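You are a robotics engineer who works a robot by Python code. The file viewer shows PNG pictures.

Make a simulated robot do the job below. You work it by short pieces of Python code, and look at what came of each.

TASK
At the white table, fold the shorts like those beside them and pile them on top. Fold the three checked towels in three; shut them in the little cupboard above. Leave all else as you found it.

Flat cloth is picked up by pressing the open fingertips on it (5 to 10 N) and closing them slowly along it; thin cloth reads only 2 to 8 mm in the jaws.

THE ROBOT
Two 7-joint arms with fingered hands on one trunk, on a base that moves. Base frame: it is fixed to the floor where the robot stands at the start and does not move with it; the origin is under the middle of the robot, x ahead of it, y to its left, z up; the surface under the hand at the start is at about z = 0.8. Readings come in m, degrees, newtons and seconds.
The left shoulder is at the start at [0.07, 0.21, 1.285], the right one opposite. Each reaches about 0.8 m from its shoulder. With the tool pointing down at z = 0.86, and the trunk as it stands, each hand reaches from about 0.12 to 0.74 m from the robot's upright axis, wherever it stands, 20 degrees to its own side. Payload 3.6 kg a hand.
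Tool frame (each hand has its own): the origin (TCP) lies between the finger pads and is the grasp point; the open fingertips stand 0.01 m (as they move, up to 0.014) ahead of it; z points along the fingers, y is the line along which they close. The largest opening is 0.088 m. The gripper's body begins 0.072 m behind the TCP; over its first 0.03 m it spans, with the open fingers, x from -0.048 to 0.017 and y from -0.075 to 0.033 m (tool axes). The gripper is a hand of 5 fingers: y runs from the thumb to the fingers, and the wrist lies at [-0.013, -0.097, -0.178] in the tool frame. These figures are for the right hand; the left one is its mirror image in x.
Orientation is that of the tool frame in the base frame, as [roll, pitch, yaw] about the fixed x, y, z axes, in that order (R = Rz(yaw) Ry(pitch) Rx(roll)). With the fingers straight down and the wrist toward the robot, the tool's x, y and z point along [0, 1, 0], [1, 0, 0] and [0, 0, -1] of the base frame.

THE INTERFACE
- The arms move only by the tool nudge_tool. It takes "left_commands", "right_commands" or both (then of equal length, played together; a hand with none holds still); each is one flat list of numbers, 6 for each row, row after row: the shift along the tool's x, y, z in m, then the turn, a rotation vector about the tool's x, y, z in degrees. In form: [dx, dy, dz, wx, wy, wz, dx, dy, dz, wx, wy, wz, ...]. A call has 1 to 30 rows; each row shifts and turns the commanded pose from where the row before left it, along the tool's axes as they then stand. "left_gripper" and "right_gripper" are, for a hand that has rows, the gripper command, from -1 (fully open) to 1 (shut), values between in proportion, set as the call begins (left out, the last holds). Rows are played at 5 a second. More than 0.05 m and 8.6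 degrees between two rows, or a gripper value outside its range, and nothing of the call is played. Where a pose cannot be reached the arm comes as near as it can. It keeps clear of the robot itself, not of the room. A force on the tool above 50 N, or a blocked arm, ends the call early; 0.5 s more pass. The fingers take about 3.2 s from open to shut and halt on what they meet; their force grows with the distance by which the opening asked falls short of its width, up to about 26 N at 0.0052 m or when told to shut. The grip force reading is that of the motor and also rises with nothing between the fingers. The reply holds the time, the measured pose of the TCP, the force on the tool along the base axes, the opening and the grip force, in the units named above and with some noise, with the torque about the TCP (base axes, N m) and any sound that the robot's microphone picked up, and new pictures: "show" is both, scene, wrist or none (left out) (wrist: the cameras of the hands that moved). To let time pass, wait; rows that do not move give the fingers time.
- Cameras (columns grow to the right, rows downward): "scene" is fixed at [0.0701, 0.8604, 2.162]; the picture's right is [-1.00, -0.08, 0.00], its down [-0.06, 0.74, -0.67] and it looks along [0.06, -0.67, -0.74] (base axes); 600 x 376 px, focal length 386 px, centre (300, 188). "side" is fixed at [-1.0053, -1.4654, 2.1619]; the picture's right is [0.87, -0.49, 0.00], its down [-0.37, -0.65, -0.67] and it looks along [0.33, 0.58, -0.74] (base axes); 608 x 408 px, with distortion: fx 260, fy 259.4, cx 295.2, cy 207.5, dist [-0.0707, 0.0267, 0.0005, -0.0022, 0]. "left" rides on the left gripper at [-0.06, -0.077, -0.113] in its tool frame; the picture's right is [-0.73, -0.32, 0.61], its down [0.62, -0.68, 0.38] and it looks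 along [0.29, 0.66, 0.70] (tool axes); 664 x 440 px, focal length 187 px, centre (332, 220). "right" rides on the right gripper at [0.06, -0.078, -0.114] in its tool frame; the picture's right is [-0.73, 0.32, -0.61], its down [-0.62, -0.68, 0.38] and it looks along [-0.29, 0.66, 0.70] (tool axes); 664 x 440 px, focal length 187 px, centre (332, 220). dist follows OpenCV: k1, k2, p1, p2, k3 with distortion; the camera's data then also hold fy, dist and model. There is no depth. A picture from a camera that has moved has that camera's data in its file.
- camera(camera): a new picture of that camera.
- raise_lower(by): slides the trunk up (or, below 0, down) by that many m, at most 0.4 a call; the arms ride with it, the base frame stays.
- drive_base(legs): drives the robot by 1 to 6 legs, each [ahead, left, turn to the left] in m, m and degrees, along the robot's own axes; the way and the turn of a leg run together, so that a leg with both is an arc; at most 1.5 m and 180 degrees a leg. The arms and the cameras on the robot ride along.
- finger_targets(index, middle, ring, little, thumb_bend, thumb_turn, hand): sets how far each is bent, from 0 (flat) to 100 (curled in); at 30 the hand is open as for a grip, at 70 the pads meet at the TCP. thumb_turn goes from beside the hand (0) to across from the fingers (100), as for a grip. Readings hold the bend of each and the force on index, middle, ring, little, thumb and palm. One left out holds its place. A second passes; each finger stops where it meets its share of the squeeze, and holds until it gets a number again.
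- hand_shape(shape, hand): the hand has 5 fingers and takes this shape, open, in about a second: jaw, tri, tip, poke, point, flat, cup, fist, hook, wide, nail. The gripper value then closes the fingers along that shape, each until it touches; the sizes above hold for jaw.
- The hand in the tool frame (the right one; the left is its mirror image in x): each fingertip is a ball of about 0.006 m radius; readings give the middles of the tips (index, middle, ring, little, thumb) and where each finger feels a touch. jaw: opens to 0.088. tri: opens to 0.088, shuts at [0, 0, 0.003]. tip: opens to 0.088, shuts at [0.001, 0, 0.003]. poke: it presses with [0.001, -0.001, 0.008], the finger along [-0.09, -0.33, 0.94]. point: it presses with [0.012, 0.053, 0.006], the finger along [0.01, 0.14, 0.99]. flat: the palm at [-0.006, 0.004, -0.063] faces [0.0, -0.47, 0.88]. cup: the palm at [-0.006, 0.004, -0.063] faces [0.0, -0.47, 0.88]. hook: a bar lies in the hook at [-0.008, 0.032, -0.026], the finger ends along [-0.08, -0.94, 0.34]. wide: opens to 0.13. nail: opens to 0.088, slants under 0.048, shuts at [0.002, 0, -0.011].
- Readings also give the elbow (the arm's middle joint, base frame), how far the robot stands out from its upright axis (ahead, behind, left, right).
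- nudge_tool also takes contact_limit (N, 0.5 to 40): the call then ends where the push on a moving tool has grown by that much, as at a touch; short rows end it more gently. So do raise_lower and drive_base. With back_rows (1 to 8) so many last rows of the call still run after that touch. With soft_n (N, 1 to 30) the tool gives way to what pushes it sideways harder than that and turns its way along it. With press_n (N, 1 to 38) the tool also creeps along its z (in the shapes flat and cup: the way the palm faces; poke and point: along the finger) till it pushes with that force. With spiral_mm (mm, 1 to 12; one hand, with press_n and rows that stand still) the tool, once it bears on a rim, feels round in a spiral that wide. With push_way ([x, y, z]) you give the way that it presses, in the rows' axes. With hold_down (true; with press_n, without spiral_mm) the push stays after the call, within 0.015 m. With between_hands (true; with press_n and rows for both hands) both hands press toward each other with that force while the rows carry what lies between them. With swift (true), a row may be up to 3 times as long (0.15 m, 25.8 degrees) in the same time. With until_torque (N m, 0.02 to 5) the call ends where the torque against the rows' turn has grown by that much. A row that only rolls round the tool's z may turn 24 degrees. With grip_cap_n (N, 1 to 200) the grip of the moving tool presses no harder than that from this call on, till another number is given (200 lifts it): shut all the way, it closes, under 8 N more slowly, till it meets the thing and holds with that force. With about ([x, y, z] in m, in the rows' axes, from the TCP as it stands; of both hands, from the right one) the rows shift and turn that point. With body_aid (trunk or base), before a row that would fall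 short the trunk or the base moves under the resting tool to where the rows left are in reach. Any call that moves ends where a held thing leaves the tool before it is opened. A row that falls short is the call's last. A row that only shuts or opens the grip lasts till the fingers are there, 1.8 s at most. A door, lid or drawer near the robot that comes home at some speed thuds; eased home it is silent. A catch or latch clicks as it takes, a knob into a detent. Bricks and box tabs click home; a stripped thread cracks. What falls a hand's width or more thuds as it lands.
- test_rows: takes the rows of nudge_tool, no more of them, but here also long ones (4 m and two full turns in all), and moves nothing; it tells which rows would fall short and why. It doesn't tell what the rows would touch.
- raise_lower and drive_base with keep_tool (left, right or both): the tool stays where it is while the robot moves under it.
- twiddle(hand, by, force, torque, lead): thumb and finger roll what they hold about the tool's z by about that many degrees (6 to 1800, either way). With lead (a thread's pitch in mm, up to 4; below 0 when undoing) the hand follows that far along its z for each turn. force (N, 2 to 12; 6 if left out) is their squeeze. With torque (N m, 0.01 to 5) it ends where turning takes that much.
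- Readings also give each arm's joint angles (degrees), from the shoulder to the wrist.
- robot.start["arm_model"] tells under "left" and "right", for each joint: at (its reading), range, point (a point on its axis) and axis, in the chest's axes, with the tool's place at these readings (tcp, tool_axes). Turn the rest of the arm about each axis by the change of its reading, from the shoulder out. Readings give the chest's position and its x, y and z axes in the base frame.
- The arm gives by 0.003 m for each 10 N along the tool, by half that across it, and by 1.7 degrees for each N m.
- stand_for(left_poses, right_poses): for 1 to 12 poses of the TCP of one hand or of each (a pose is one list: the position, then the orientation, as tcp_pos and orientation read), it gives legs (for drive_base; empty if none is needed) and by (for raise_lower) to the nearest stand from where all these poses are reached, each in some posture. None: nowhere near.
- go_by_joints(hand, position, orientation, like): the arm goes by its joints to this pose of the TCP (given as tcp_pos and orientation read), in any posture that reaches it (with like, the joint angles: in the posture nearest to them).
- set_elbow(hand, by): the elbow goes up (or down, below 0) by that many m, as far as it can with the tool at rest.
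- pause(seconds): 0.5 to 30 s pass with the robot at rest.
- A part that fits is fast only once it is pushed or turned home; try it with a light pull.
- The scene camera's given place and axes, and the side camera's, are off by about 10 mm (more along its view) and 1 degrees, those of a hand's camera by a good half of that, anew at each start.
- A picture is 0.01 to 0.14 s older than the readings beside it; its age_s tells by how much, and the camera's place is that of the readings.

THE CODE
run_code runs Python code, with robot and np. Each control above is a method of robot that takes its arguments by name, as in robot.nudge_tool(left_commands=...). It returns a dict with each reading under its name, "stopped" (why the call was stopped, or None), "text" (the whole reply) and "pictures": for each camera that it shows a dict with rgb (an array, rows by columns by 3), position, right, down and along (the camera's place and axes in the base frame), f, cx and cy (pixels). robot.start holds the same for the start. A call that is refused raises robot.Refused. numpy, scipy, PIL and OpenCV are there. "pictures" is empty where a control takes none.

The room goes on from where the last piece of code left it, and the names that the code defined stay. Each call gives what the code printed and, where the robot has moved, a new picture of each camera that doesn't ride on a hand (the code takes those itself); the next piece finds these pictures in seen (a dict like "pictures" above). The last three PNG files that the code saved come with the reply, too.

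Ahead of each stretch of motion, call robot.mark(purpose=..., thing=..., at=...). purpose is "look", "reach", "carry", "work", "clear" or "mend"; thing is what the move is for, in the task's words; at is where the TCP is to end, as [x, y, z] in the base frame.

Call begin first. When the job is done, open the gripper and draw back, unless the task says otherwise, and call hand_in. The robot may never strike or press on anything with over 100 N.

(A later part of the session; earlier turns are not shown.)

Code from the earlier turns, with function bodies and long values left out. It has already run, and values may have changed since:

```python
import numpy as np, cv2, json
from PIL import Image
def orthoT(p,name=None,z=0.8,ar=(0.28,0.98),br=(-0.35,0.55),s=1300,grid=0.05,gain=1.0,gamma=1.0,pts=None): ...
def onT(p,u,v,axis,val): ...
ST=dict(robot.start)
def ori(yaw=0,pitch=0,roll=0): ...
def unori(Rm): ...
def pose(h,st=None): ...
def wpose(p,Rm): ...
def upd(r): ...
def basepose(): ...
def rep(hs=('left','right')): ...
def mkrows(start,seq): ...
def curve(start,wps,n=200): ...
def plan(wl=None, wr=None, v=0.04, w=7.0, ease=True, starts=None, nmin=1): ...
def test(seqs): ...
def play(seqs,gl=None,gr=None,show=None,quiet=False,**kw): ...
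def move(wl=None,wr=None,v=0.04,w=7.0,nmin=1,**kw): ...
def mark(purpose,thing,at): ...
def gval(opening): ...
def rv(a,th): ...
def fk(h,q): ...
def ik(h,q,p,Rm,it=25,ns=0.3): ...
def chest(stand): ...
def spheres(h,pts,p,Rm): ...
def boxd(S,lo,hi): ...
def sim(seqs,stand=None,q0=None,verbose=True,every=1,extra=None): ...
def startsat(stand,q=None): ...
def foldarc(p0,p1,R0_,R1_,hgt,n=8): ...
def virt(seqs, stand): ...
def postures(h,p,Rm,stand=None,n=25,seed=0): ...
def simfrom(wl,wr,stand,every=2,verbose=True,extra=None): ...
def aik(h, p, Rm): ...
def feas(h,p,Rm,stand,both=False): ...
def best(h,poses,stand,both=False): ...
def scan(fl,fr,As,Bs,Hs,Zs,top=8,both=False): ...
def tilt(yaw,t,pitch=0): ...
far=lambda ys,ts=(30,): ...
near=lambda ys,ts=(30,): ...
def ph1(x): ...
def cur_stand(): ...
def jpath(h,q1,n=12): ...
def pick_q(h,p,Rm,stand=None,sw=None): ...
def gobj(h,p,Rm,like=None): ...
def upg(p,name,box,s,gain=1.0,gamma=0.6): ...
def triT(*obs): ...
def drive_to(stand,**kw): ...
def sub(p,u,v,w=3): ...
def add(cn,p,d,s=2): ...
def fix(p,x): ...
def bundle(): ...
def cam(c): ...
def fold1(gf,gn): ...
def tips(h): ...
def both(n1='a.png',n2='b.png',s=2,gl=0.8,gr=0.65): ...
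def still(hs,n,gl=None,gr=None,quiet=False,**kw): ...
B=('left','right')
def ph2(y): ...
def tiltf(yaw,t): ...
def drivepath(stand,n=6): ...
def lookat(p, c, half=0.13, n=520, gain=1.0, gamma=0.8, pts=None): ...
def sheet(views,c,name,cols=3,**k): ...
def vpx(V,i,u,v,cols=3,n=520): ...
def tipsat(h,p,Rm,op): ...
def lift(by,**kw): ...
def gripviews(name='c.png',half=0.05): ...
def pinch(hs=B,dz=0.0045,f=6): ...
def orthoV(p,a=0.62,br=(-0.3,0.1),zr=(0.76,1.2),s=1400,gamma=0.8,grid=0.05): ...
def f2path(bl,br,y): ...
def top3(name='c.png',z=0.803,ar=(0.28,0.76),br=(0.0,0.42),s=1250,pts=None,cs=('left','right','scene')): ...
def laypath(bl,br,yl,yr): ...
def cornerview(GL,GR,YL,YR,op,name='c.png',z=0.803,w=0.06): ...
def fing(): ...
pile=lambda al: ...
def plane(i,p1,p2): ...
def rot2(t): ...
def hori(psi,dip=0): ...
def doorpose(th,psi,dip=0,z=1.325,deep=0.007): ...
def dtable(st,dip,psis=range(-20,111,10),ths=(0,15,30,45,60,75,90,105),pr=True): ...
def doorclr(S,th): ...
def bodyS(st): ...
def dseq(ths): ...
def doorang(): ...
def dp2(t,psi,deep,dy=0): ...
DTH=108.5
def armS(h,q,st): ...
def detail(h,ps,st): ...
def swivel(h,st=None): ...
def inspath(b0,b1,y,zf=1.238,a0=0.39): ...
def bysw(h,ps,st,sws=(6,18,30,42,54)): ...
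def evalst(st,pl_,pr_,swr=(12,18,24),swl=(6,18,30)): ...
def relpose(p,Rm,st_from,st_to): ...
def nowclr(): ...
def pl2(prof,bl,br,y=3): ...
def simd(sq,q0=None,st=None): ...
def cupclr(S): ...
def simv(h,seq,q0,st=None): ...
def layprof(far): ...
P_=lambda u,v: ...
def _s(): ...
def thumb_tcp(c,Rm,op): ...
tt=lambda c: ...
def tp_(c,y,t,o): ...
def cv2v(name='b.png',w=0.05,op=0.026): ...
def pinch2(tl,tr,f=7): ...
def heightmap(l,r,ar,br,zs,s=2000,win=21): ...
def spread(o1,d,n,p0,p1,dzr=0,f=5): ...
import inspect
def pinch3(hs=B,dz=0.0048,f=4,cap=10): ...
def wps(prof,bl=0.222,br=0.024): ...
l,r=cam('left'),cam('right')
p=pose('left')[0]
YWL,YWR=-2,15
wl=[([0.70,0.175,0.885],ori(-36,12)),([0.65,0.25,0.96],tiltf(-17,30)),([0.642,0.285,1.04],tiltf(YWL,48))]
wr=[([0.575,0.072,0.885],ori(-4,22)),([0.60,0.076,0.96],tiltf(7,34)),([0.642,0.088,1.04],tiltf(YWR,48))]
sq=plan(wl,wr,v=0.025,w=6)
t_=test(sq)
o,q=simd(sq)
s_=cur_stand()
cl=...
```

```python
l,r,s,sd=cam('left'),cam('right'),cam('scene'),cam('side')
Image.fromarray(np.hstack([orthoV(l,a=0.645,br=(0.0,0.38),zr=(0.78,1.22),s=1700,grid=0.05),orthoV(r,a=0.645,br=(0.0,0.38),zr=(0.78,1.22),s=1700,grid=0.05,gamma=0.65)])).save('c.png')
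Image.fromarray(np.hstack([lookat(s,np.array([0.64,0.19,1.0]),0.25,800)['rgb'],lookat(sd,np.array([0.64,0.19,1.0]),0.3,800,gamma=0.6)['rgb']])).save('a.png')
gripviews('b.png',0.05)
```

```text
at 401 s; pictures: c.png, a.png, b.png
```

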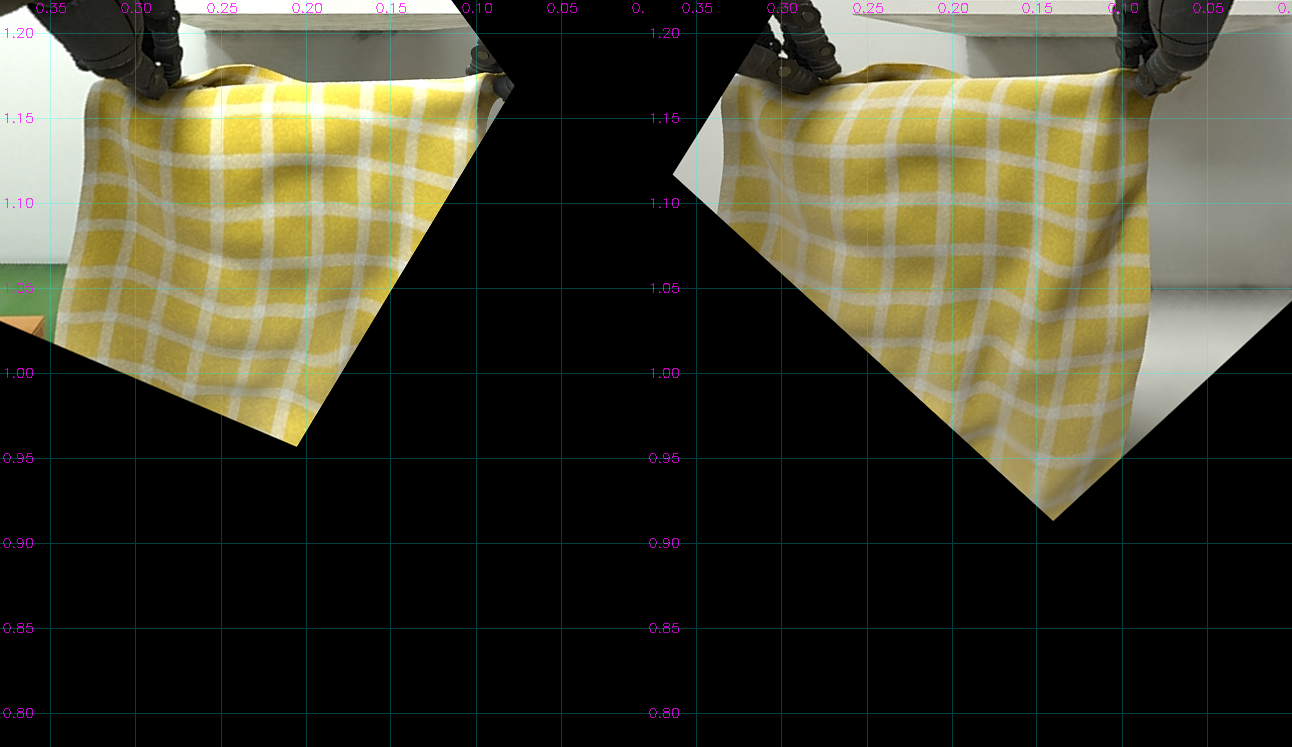

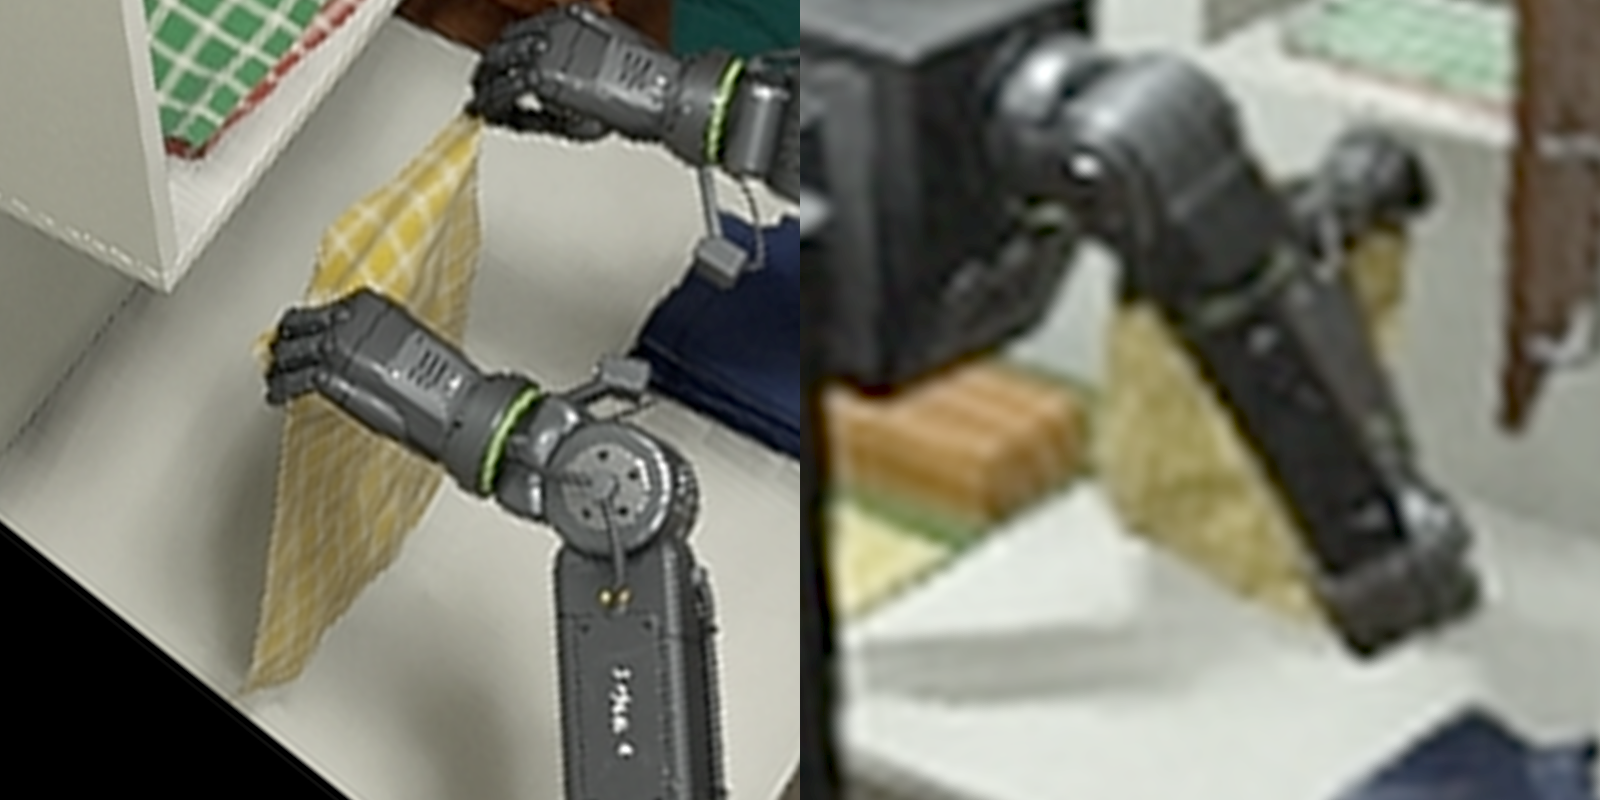

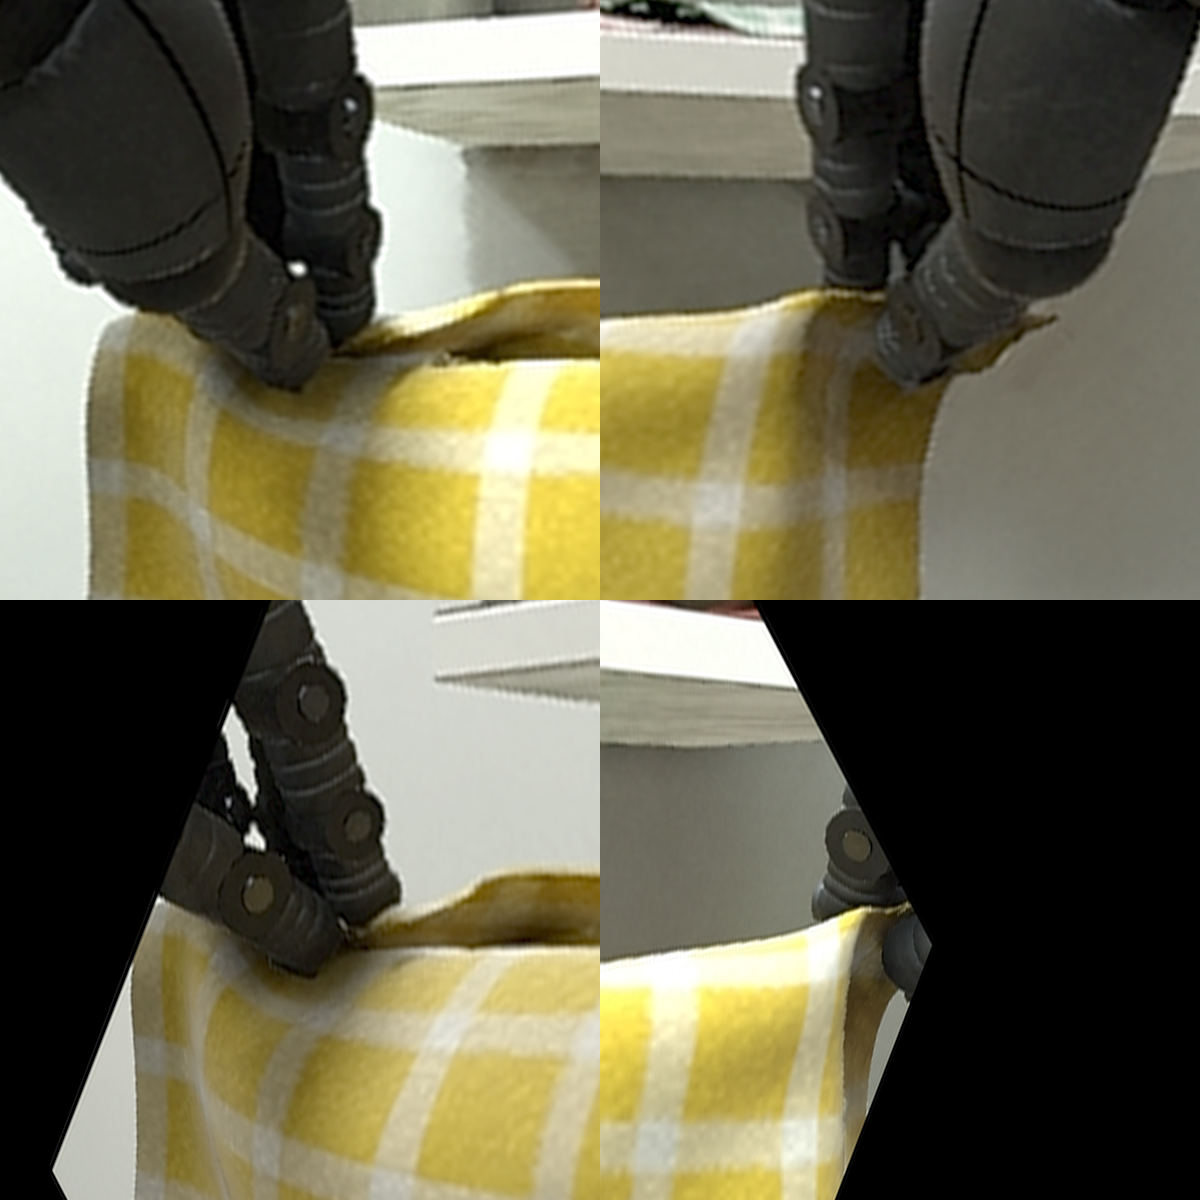

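```python
mark('work','yellow towel',[0.352,0.266,0.90])
prof=[(0.648,1.146,46),(0.60,1.112,44),(0.52,1.052,38),(0.43,0.968,26),(0.356,0.90,8)]
wl=[([a,b_,z],tiltf(y_,t)) for (a,z,t),b_,y_ in zip(prof,(0.274,0.27,0.268,0.268,0.268),(-2,-3,-5,-8,-10))]
wr=[([a,b_,z],tiltf(y_,t)) for (a,z,t),b_,y_ in zip(prof,(0.086,0.083,0.081,0.081,0.081),(15,15,15,15,15))]
sq=plan(wl,wr,v=0.024,w=6); t_=test(sq); print(t_[:60]); res,q=sim(sq,extra=pile); o,q=simd(sq)
if t_.startswith('every') and res[:,2].min()>0.015:
    play(sq); fing()
    top3('c.png',z=0.803,ar=(0.30,0.72),br=(0.0,0.38),s=1700)
    gripviews('b.png',0.06)
```

```text
every row is in reach
left fingertips at the last pose, as n
 err 0.000 margin 15 arms 0.053 cup 0.016 body -0.017 table 0.155 extra 0.071 | qL [-28.  34. -50. 120. -46. -55.  69.] qR [-21.  37. -55. 120. -39. -52.  62.]
left err 0.000 margin 15 door 0.309 (elbow 0.510) cup 0.035
right err 0.000 margin 16 door 0.037 (elbow 0.037) cup 0.033
t 406.1 stopped None base [ 0.1241  0.1793 -3.    ] chestz 1.3999
  left [0.3559 0.2669 0.9003] ypr [-9.9  8.   1.5] F [ 0.6 -0.7  0.1] open 0.0 gf 8.1 ff [0.0, 0.1, 0.0, 0.0, 0.0, 0.0] elb [0.121 0.548 1.153] q [-24.1, 35.7, -54.2, 120.0, -45.3, -58.1, 72.2]
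  right [0.3555 0.0811 0.9008] ypr [15.1  7.9 -1.8] F [ 1.3 -0.4  0.7] open 0.0 gf 7.8 ff [0.0, 0.0, 0.1, 0.0, 0.0, 0.1] elb [ 0.072 -0.181  1.15 ] q [-26.1, 33.1, -48.2, 119.8, -37.8, -47.9, 55.6]
left 8.1 0.0 [[-0.007, 0.0041, 0.0042], [0.0093, 0.0029, 0.0037], [-0.0002, -0.0047, 0.0031]]
right 7.8 0.0 [[0.0064, 0.0033, 0.0035], [-0.0096, 0.0009, 0.0046], [0.0019, -0.0087, 0.0034]]
at 406 s; pictures: scene, side, c.png, b.png
```

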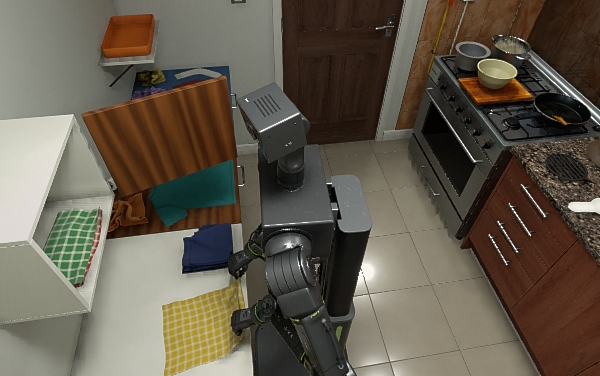

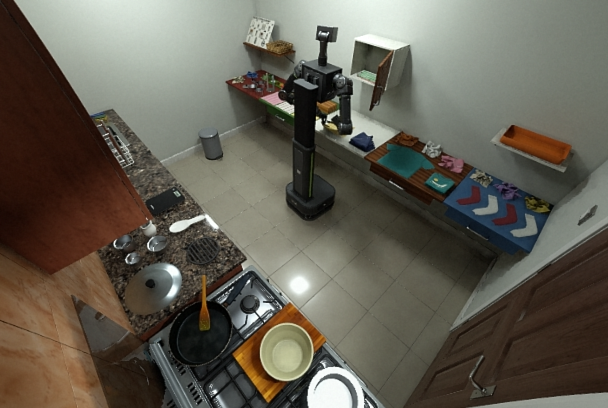

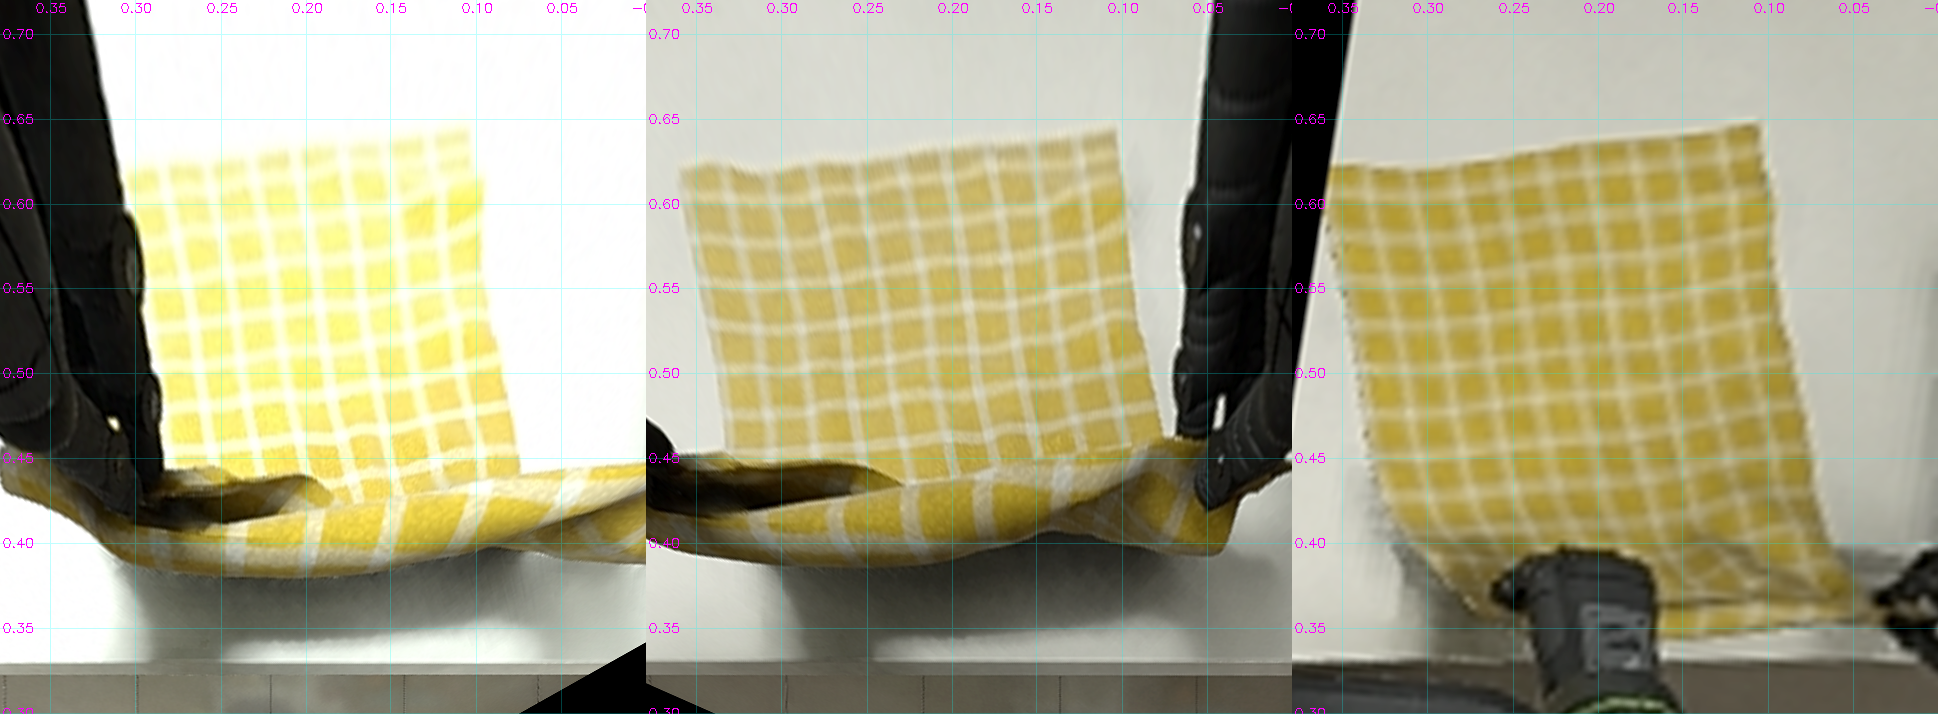

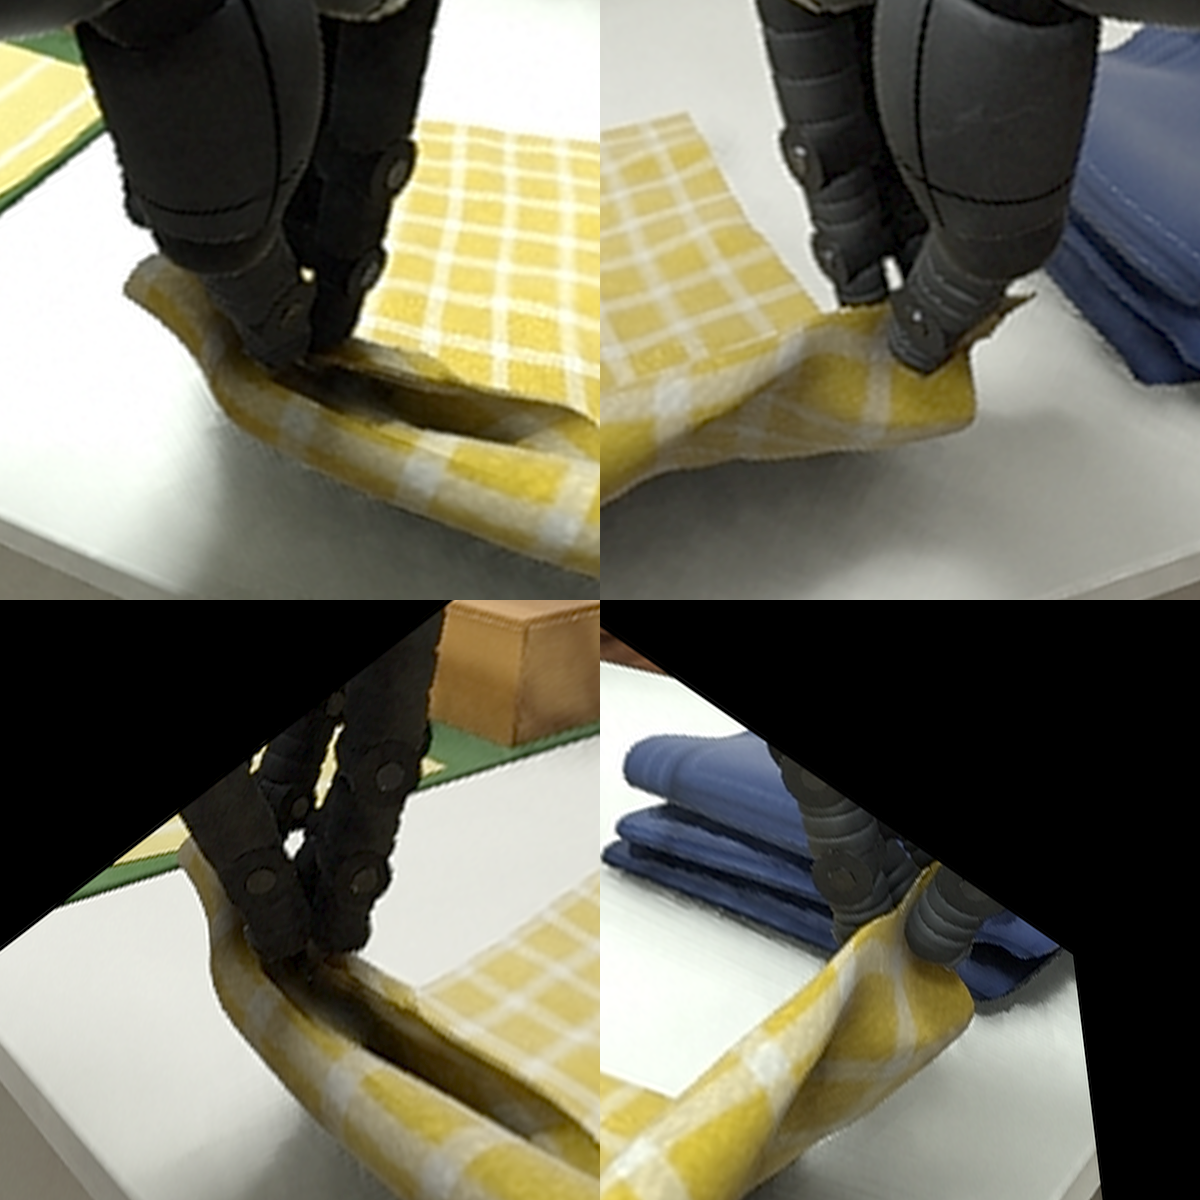

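```python
mark('work','yellow towel',[0.483,0.2945,0.822])
wl=[([0.392,0.276,0.897],tiltf(-7,4)),([0.447,0.288,0.868],tiltf(-4,1)),([0.481,0.294,0.824],tiltf(-2,0))]
wr=[([0.406,0.091,0.897],tiltf(16,4)),([0.466,0.103,0.868],tiltf(18,1)),([0.500,0.109,0.824],tiltf(19,0))]
sq=plan(wl,wr,v=0.018,w=6); t_=test(sq); print(t_[:60]); res,q=sim(sq,extra=pile)
if t_.startswith('every') and res[:,2].min()>0.015:
    play(sq); fing()
    top3('c.png',z=0.806,ar=(0.33,0.70),br=(0.02,0.40),s=1700)
    gripviews('b.png',0.06)
```

```text
every row is in reach
left fingertips at the last pose, as n
 err 0.000 margin 23 arms 0.057 cup 0.294 body 0.023 table 0.084 extra 0.067 | qL [-10.  24. -40.  96. -20. -49.  59.] qR [  5.  22. -54.  88.  -7. -43.  42.]
t 410.0 stopped None base [ 0.1241  0.1793 -3.    ] chestz 1.3997
  left [0.4808 0.2936 0.8241] ypr [-2.1  0.1  0. ] F [ 0.  -0.6  0.5] open 0.0 gf 7.8 ff [0.1, 0.0, 0.0, 0.0, 0.0, 0.0] elb [0.207 0.511 1.12 ] q [-4.8, 28.6, -47.9, 96.3, -19.8, -51.0, 66.0]
  right [0.4997 0.1088 0.8229] ypr [19.1 -0.  -0.3] F [-0.1 -0.5  0.2] open 0.0 gf 7.9 ff [0.0, 0.0, 0.0, 0.0, 0.1, 0.0] elb [ 0.214 -0.124  1.106] q [3.7, 20.3, -51.8, 87.9, -7.5, -43.0, 39.2]
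left 7.8 0.0 [[-0.007, 0.0041, 0.0042], [0.0093, 0.0029, 0.0037], [-0.0002, -0.0047, 0.0031]]
right 7.9 0.0 [[0.0064, 0.0033, 0.0035], [-0.0096, 0.0009, 0.0046], [0.0019, -0.0087, 0.0034]]
at 410 s; pictures: scene, side, c.png, b.png
```

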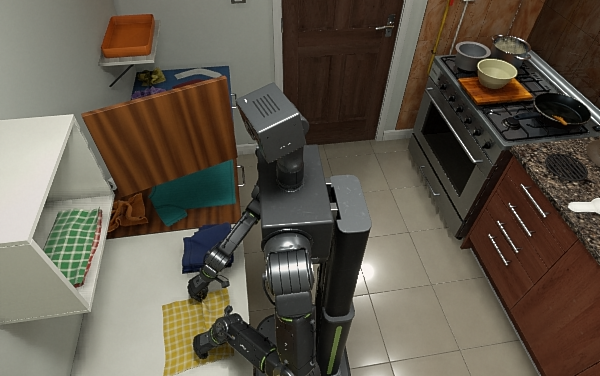

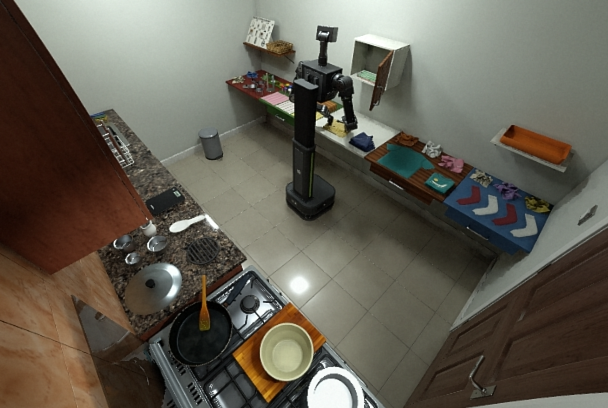

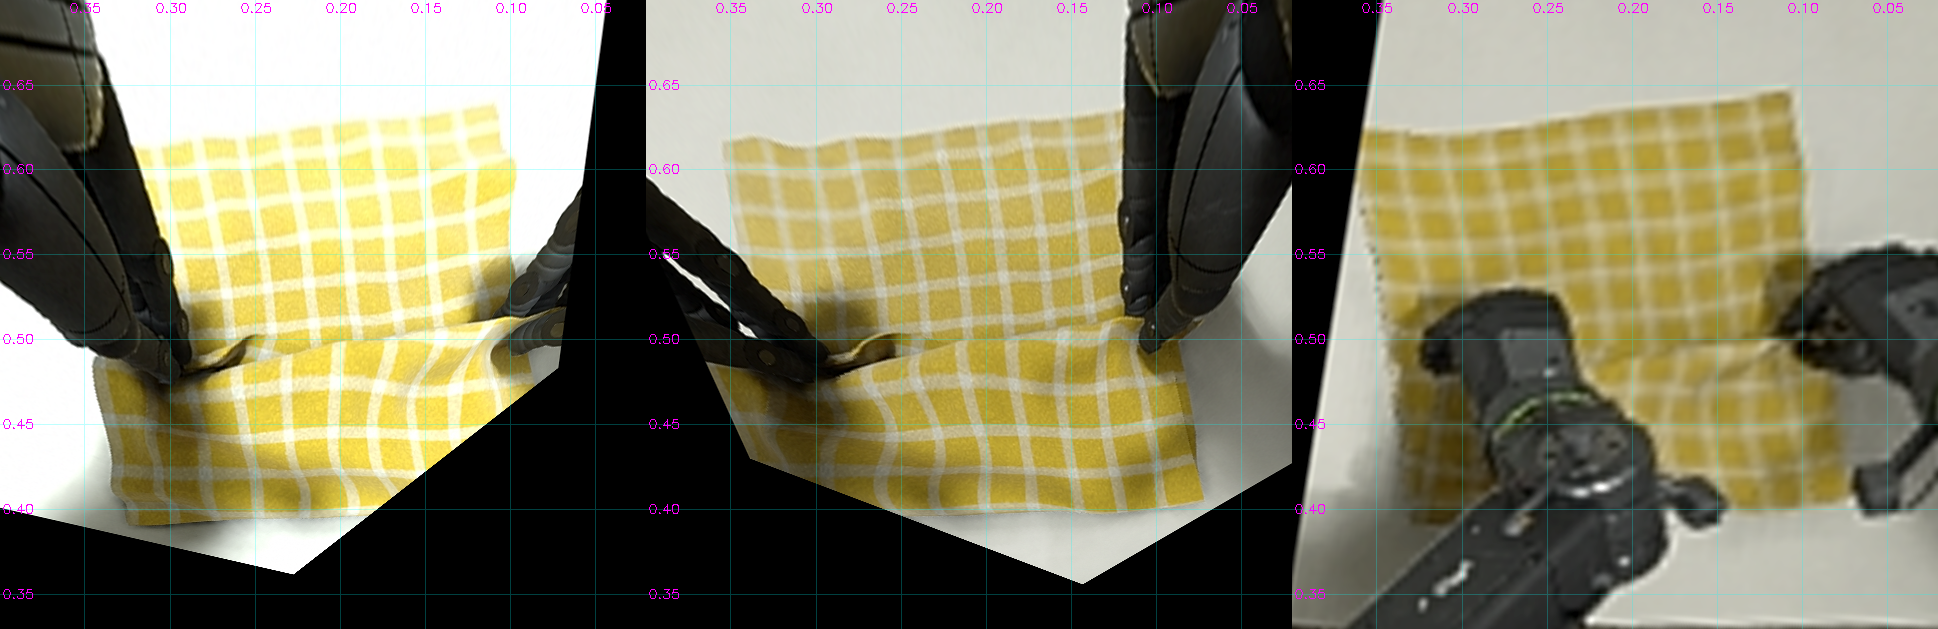

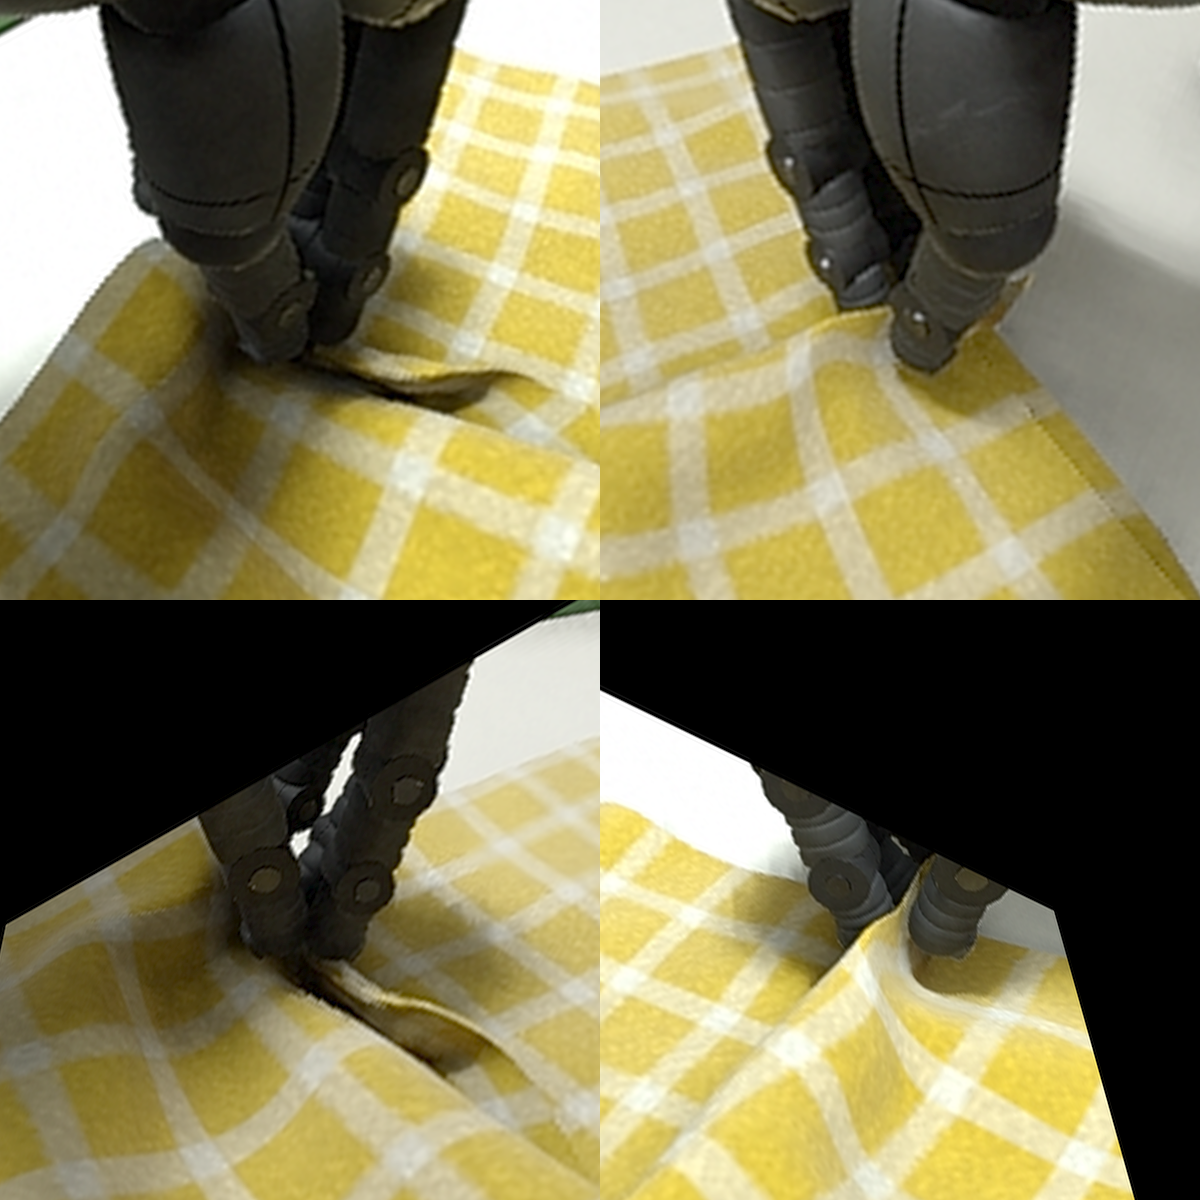

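```python
pl,pr=pose('left')[0],pose('right')[0]
move([(pl+np.array([0.002,0.001,-0.004]),pose('left')[1])],[(pr+np.array([0.003,0,-0.003]),pose('right')[1])],v=0.004,quiet=True)
mark('clear','yellow towel',[0.53,0.31,0.87])
still(B,3,gl=gval(0.035),gr=gval(0.035),quiet=True)
pl,pr=pose('left')[0],pose('right')[0]
move([(pl+np.array([0.003,0.002,0.03]),ori(-2,1)),(np.array([0.52,0.312,0.872]),ori(0,1))],[(pr+np.array([0.003,0,0.03]),ori(19,1)),(np.array([0.54,0.115,0.872]),ori(18,1))],v=0.018)
top3('c.png',z=0.805,ar=(0.35,0.68),br=(0.02,0.40),s=1700)
l,r=cam('left'),cam('right')
Image.fromarray(np.hstack([lookat(l,np.array([0.49,0.27,0.81]),0.075,850,gamma=1.0)['rgb'],lookat(r,np.array([0.505,0.14,0.81]),0.075,850,gamma=0.7)['rgb']])).save('b.png')
```

```text
t 414.2 stopped None base [ 0.1241  0.1793 -3.    ] chestz 1.4
  left [0.5194 0.3122 0.8722] ypr [-0.1  0.8 -0.2] F [ 0.  -0.3  0.3] open 0.0343 gf 0.1 ff [0.0, 0.0, 0.0, 0.0, 0.0, 0.0] elb [0.227 0.531 1.131] q [-1.1, 32.8, -45.3, 103.7, -11.6, -57.0, 62.2]
  right [0.5393 0.1152 0.872 ] ypr [18.1  0.7  0.2] F [ 0.1 -0.   0.1] open 0.0343 gf 0.1 ff [0.0, 0.0, 0.1, 0.0, 0.1, 0.0] elb [ 0.239 -0.125  1.111] q [8.6, 20.2, -50.4, 93.1, -1.5, -50.6, 35.9]
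at 414 s; pictures: scene, side, c.png, b.png
```

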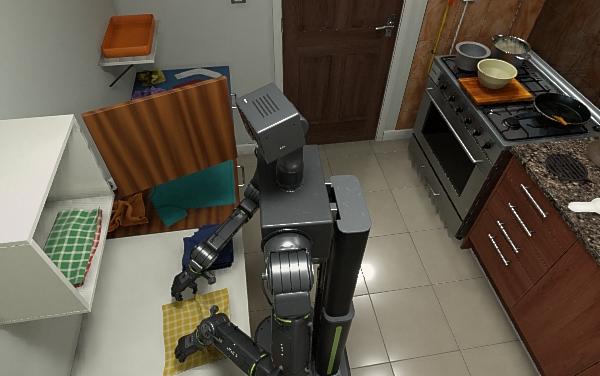

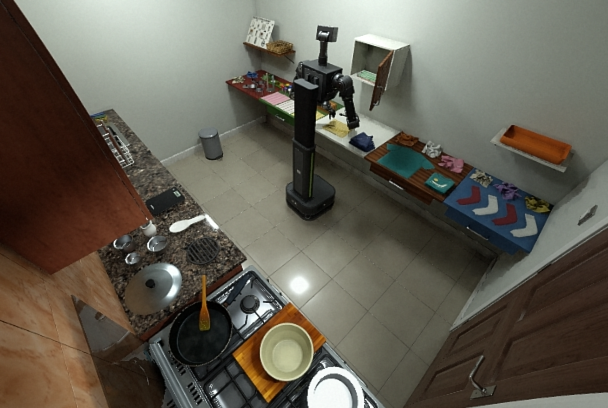

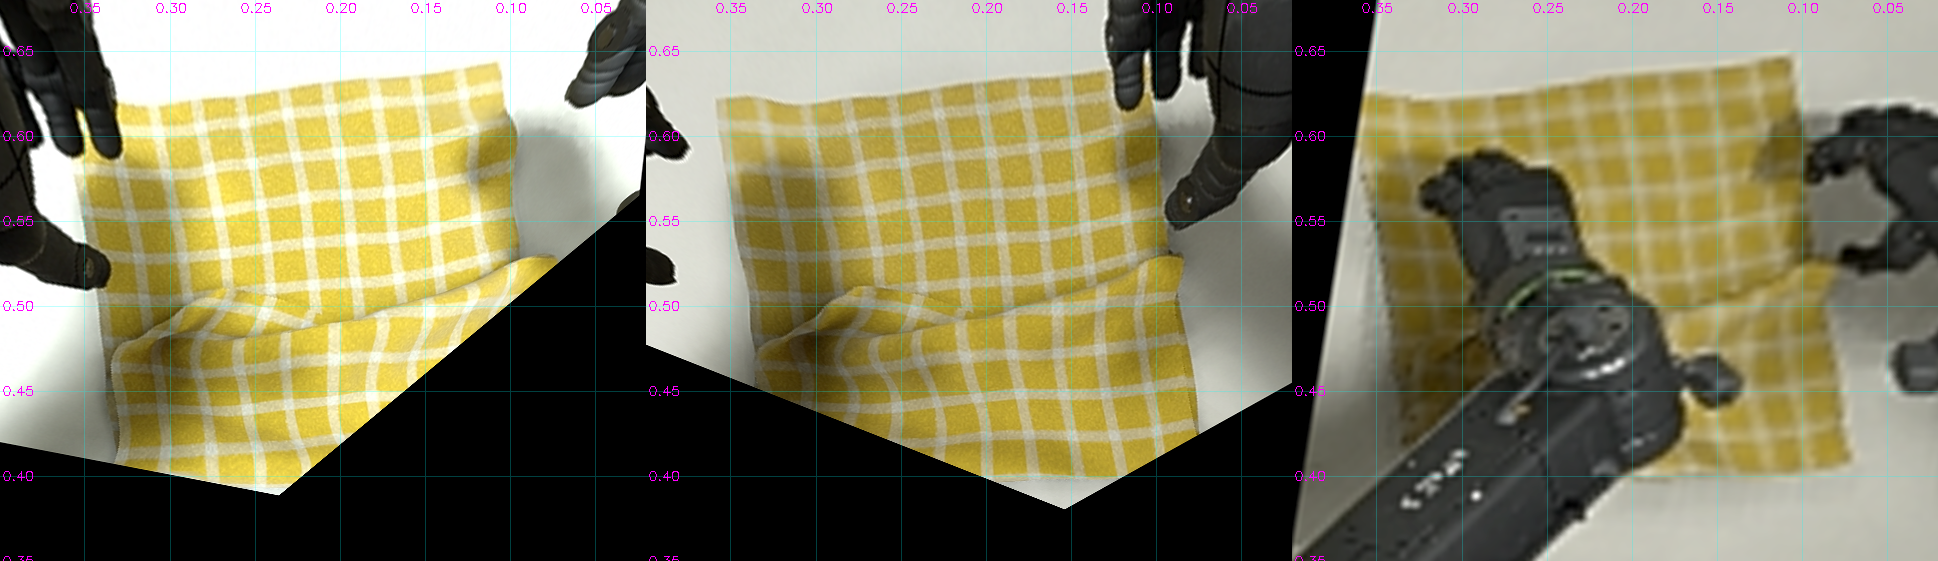

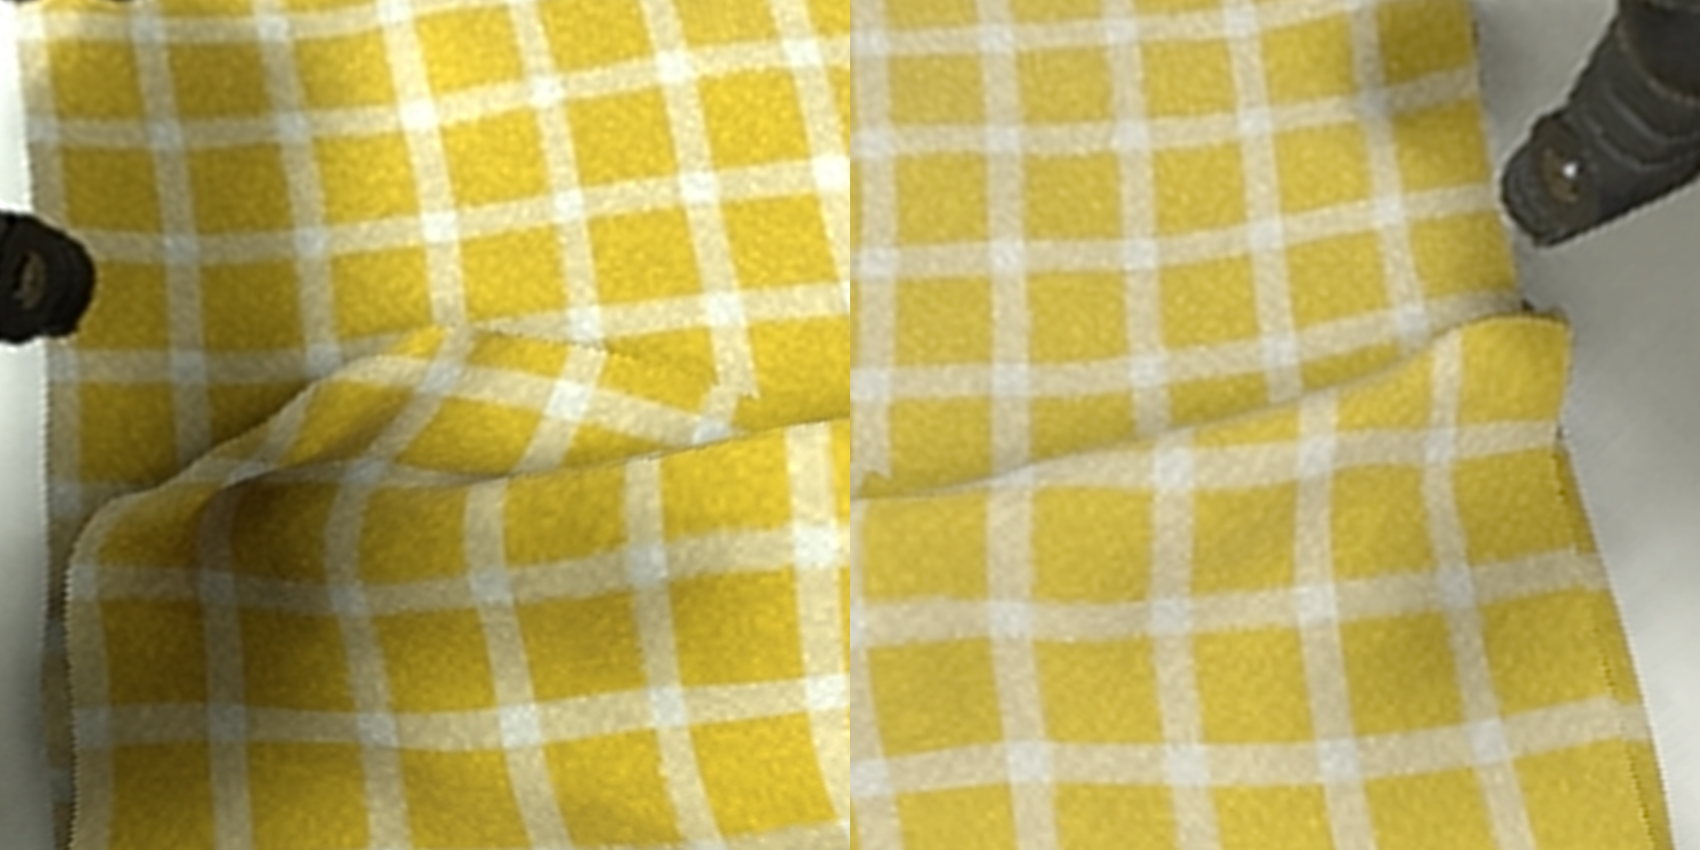

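```python
l,r,s=cam('left'),cam('right'),cam('scene')
zs=np.arange(0.797,0.835,0.001)
def hmap2(l,r,ar,br,zs,s=2000,win=25):
    sc=[]
    for z in zs:
        A=orthoT(l,z=z,ar=ar,br=br,s=s,grid=10,gamma=1).astype(np.float32); Bm=orthoT(r,z=z,ar=ar,br=br,s=s,grid=10,gamma=1).astype(np.float32)
        A=A[...,2]/(A[...,0]+5); Bm=Bm[...,2]/(Bm[...,0]+5)
        f=lambda x: cv2.GaussianBlur(x,(0,0),win/3)
        A=A-f(A); Bm=Bm-f(Bm); sc.append(f(A*Bm)/np.sqrt(f(A*A)*f(Bm*Bm)+1e-7))
    sc=np.array(sc); return np.array(zs)[sc.argmax(0)],sc.max(0)
H,Sc=hmap2(l,r,(0.40,0.56),(0.07,0.36),zs,s=2000)
for b_ in (0.325,0.31,0.295,0.28,0.26,0.24,0.21,0.18,0.15,0.12,0.10):
    j=int((0.36-b_)*2000)
    print(b_,[ (int(round((H[int((0.56-a_)*2000),j]-0.8)*1000)) if Sc[int((0.56-a_)*2000),j]>0.7 else None) for a_ in np.arange(0.43,0.535,0.01)])
Image.fromarray(np.hstack([lookat(r,np.array([0.485,0.30,0.81]),0.05,640,gamma=0.6)['rgb'],lookat(l,np.array([0.485,0.30,0.81]),0.05,640,gamma=0.8)['rgb'],lookat(l,np.array([0.505,0.14,0.81]),0.06,640,gamma=1.0)['rgb']])).save('b.png')
Image.fromarray(lookat(s,np.array([0.5,0.19,0.81]),0.15,900)['rgb']).save('c.png')
```

```text
0.325 [None, None, None, None, None, None, 3, 0, -1, -1, -2]
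0.31 [None, None, None, 3, None, None, None, 1, -1, -1, -2]
0.295 [None, None, 3, None, None, None, 10, 9, -1, -1, -2]
0.28 [None, None, 0, None, 8, 7, 6, 6, 34, 34, 34]
0.26 [None, 1, 1, None, 15, None, 2, -3, 34, 34, -1]
0.24 [3, 13, 6, None, 18, None, None, 3, 34, -1, -1]
0.21 [1, None, 10, 14, 20, 21, None, 34, 34, 34, -1]
0.18 [None, None, 3, 6, None, 21, 22, None, 1, 34, 0]
0.15 [None, None, None, None, None, None, 19, None, None, 2, 1]
0.12 [None, None, None, None, None, None, None, None, None, None, 3]
0.1 [None, None, None, None, None, None, None, None, None, None, None]
at 414 s; pictures: b.png, c.png
```

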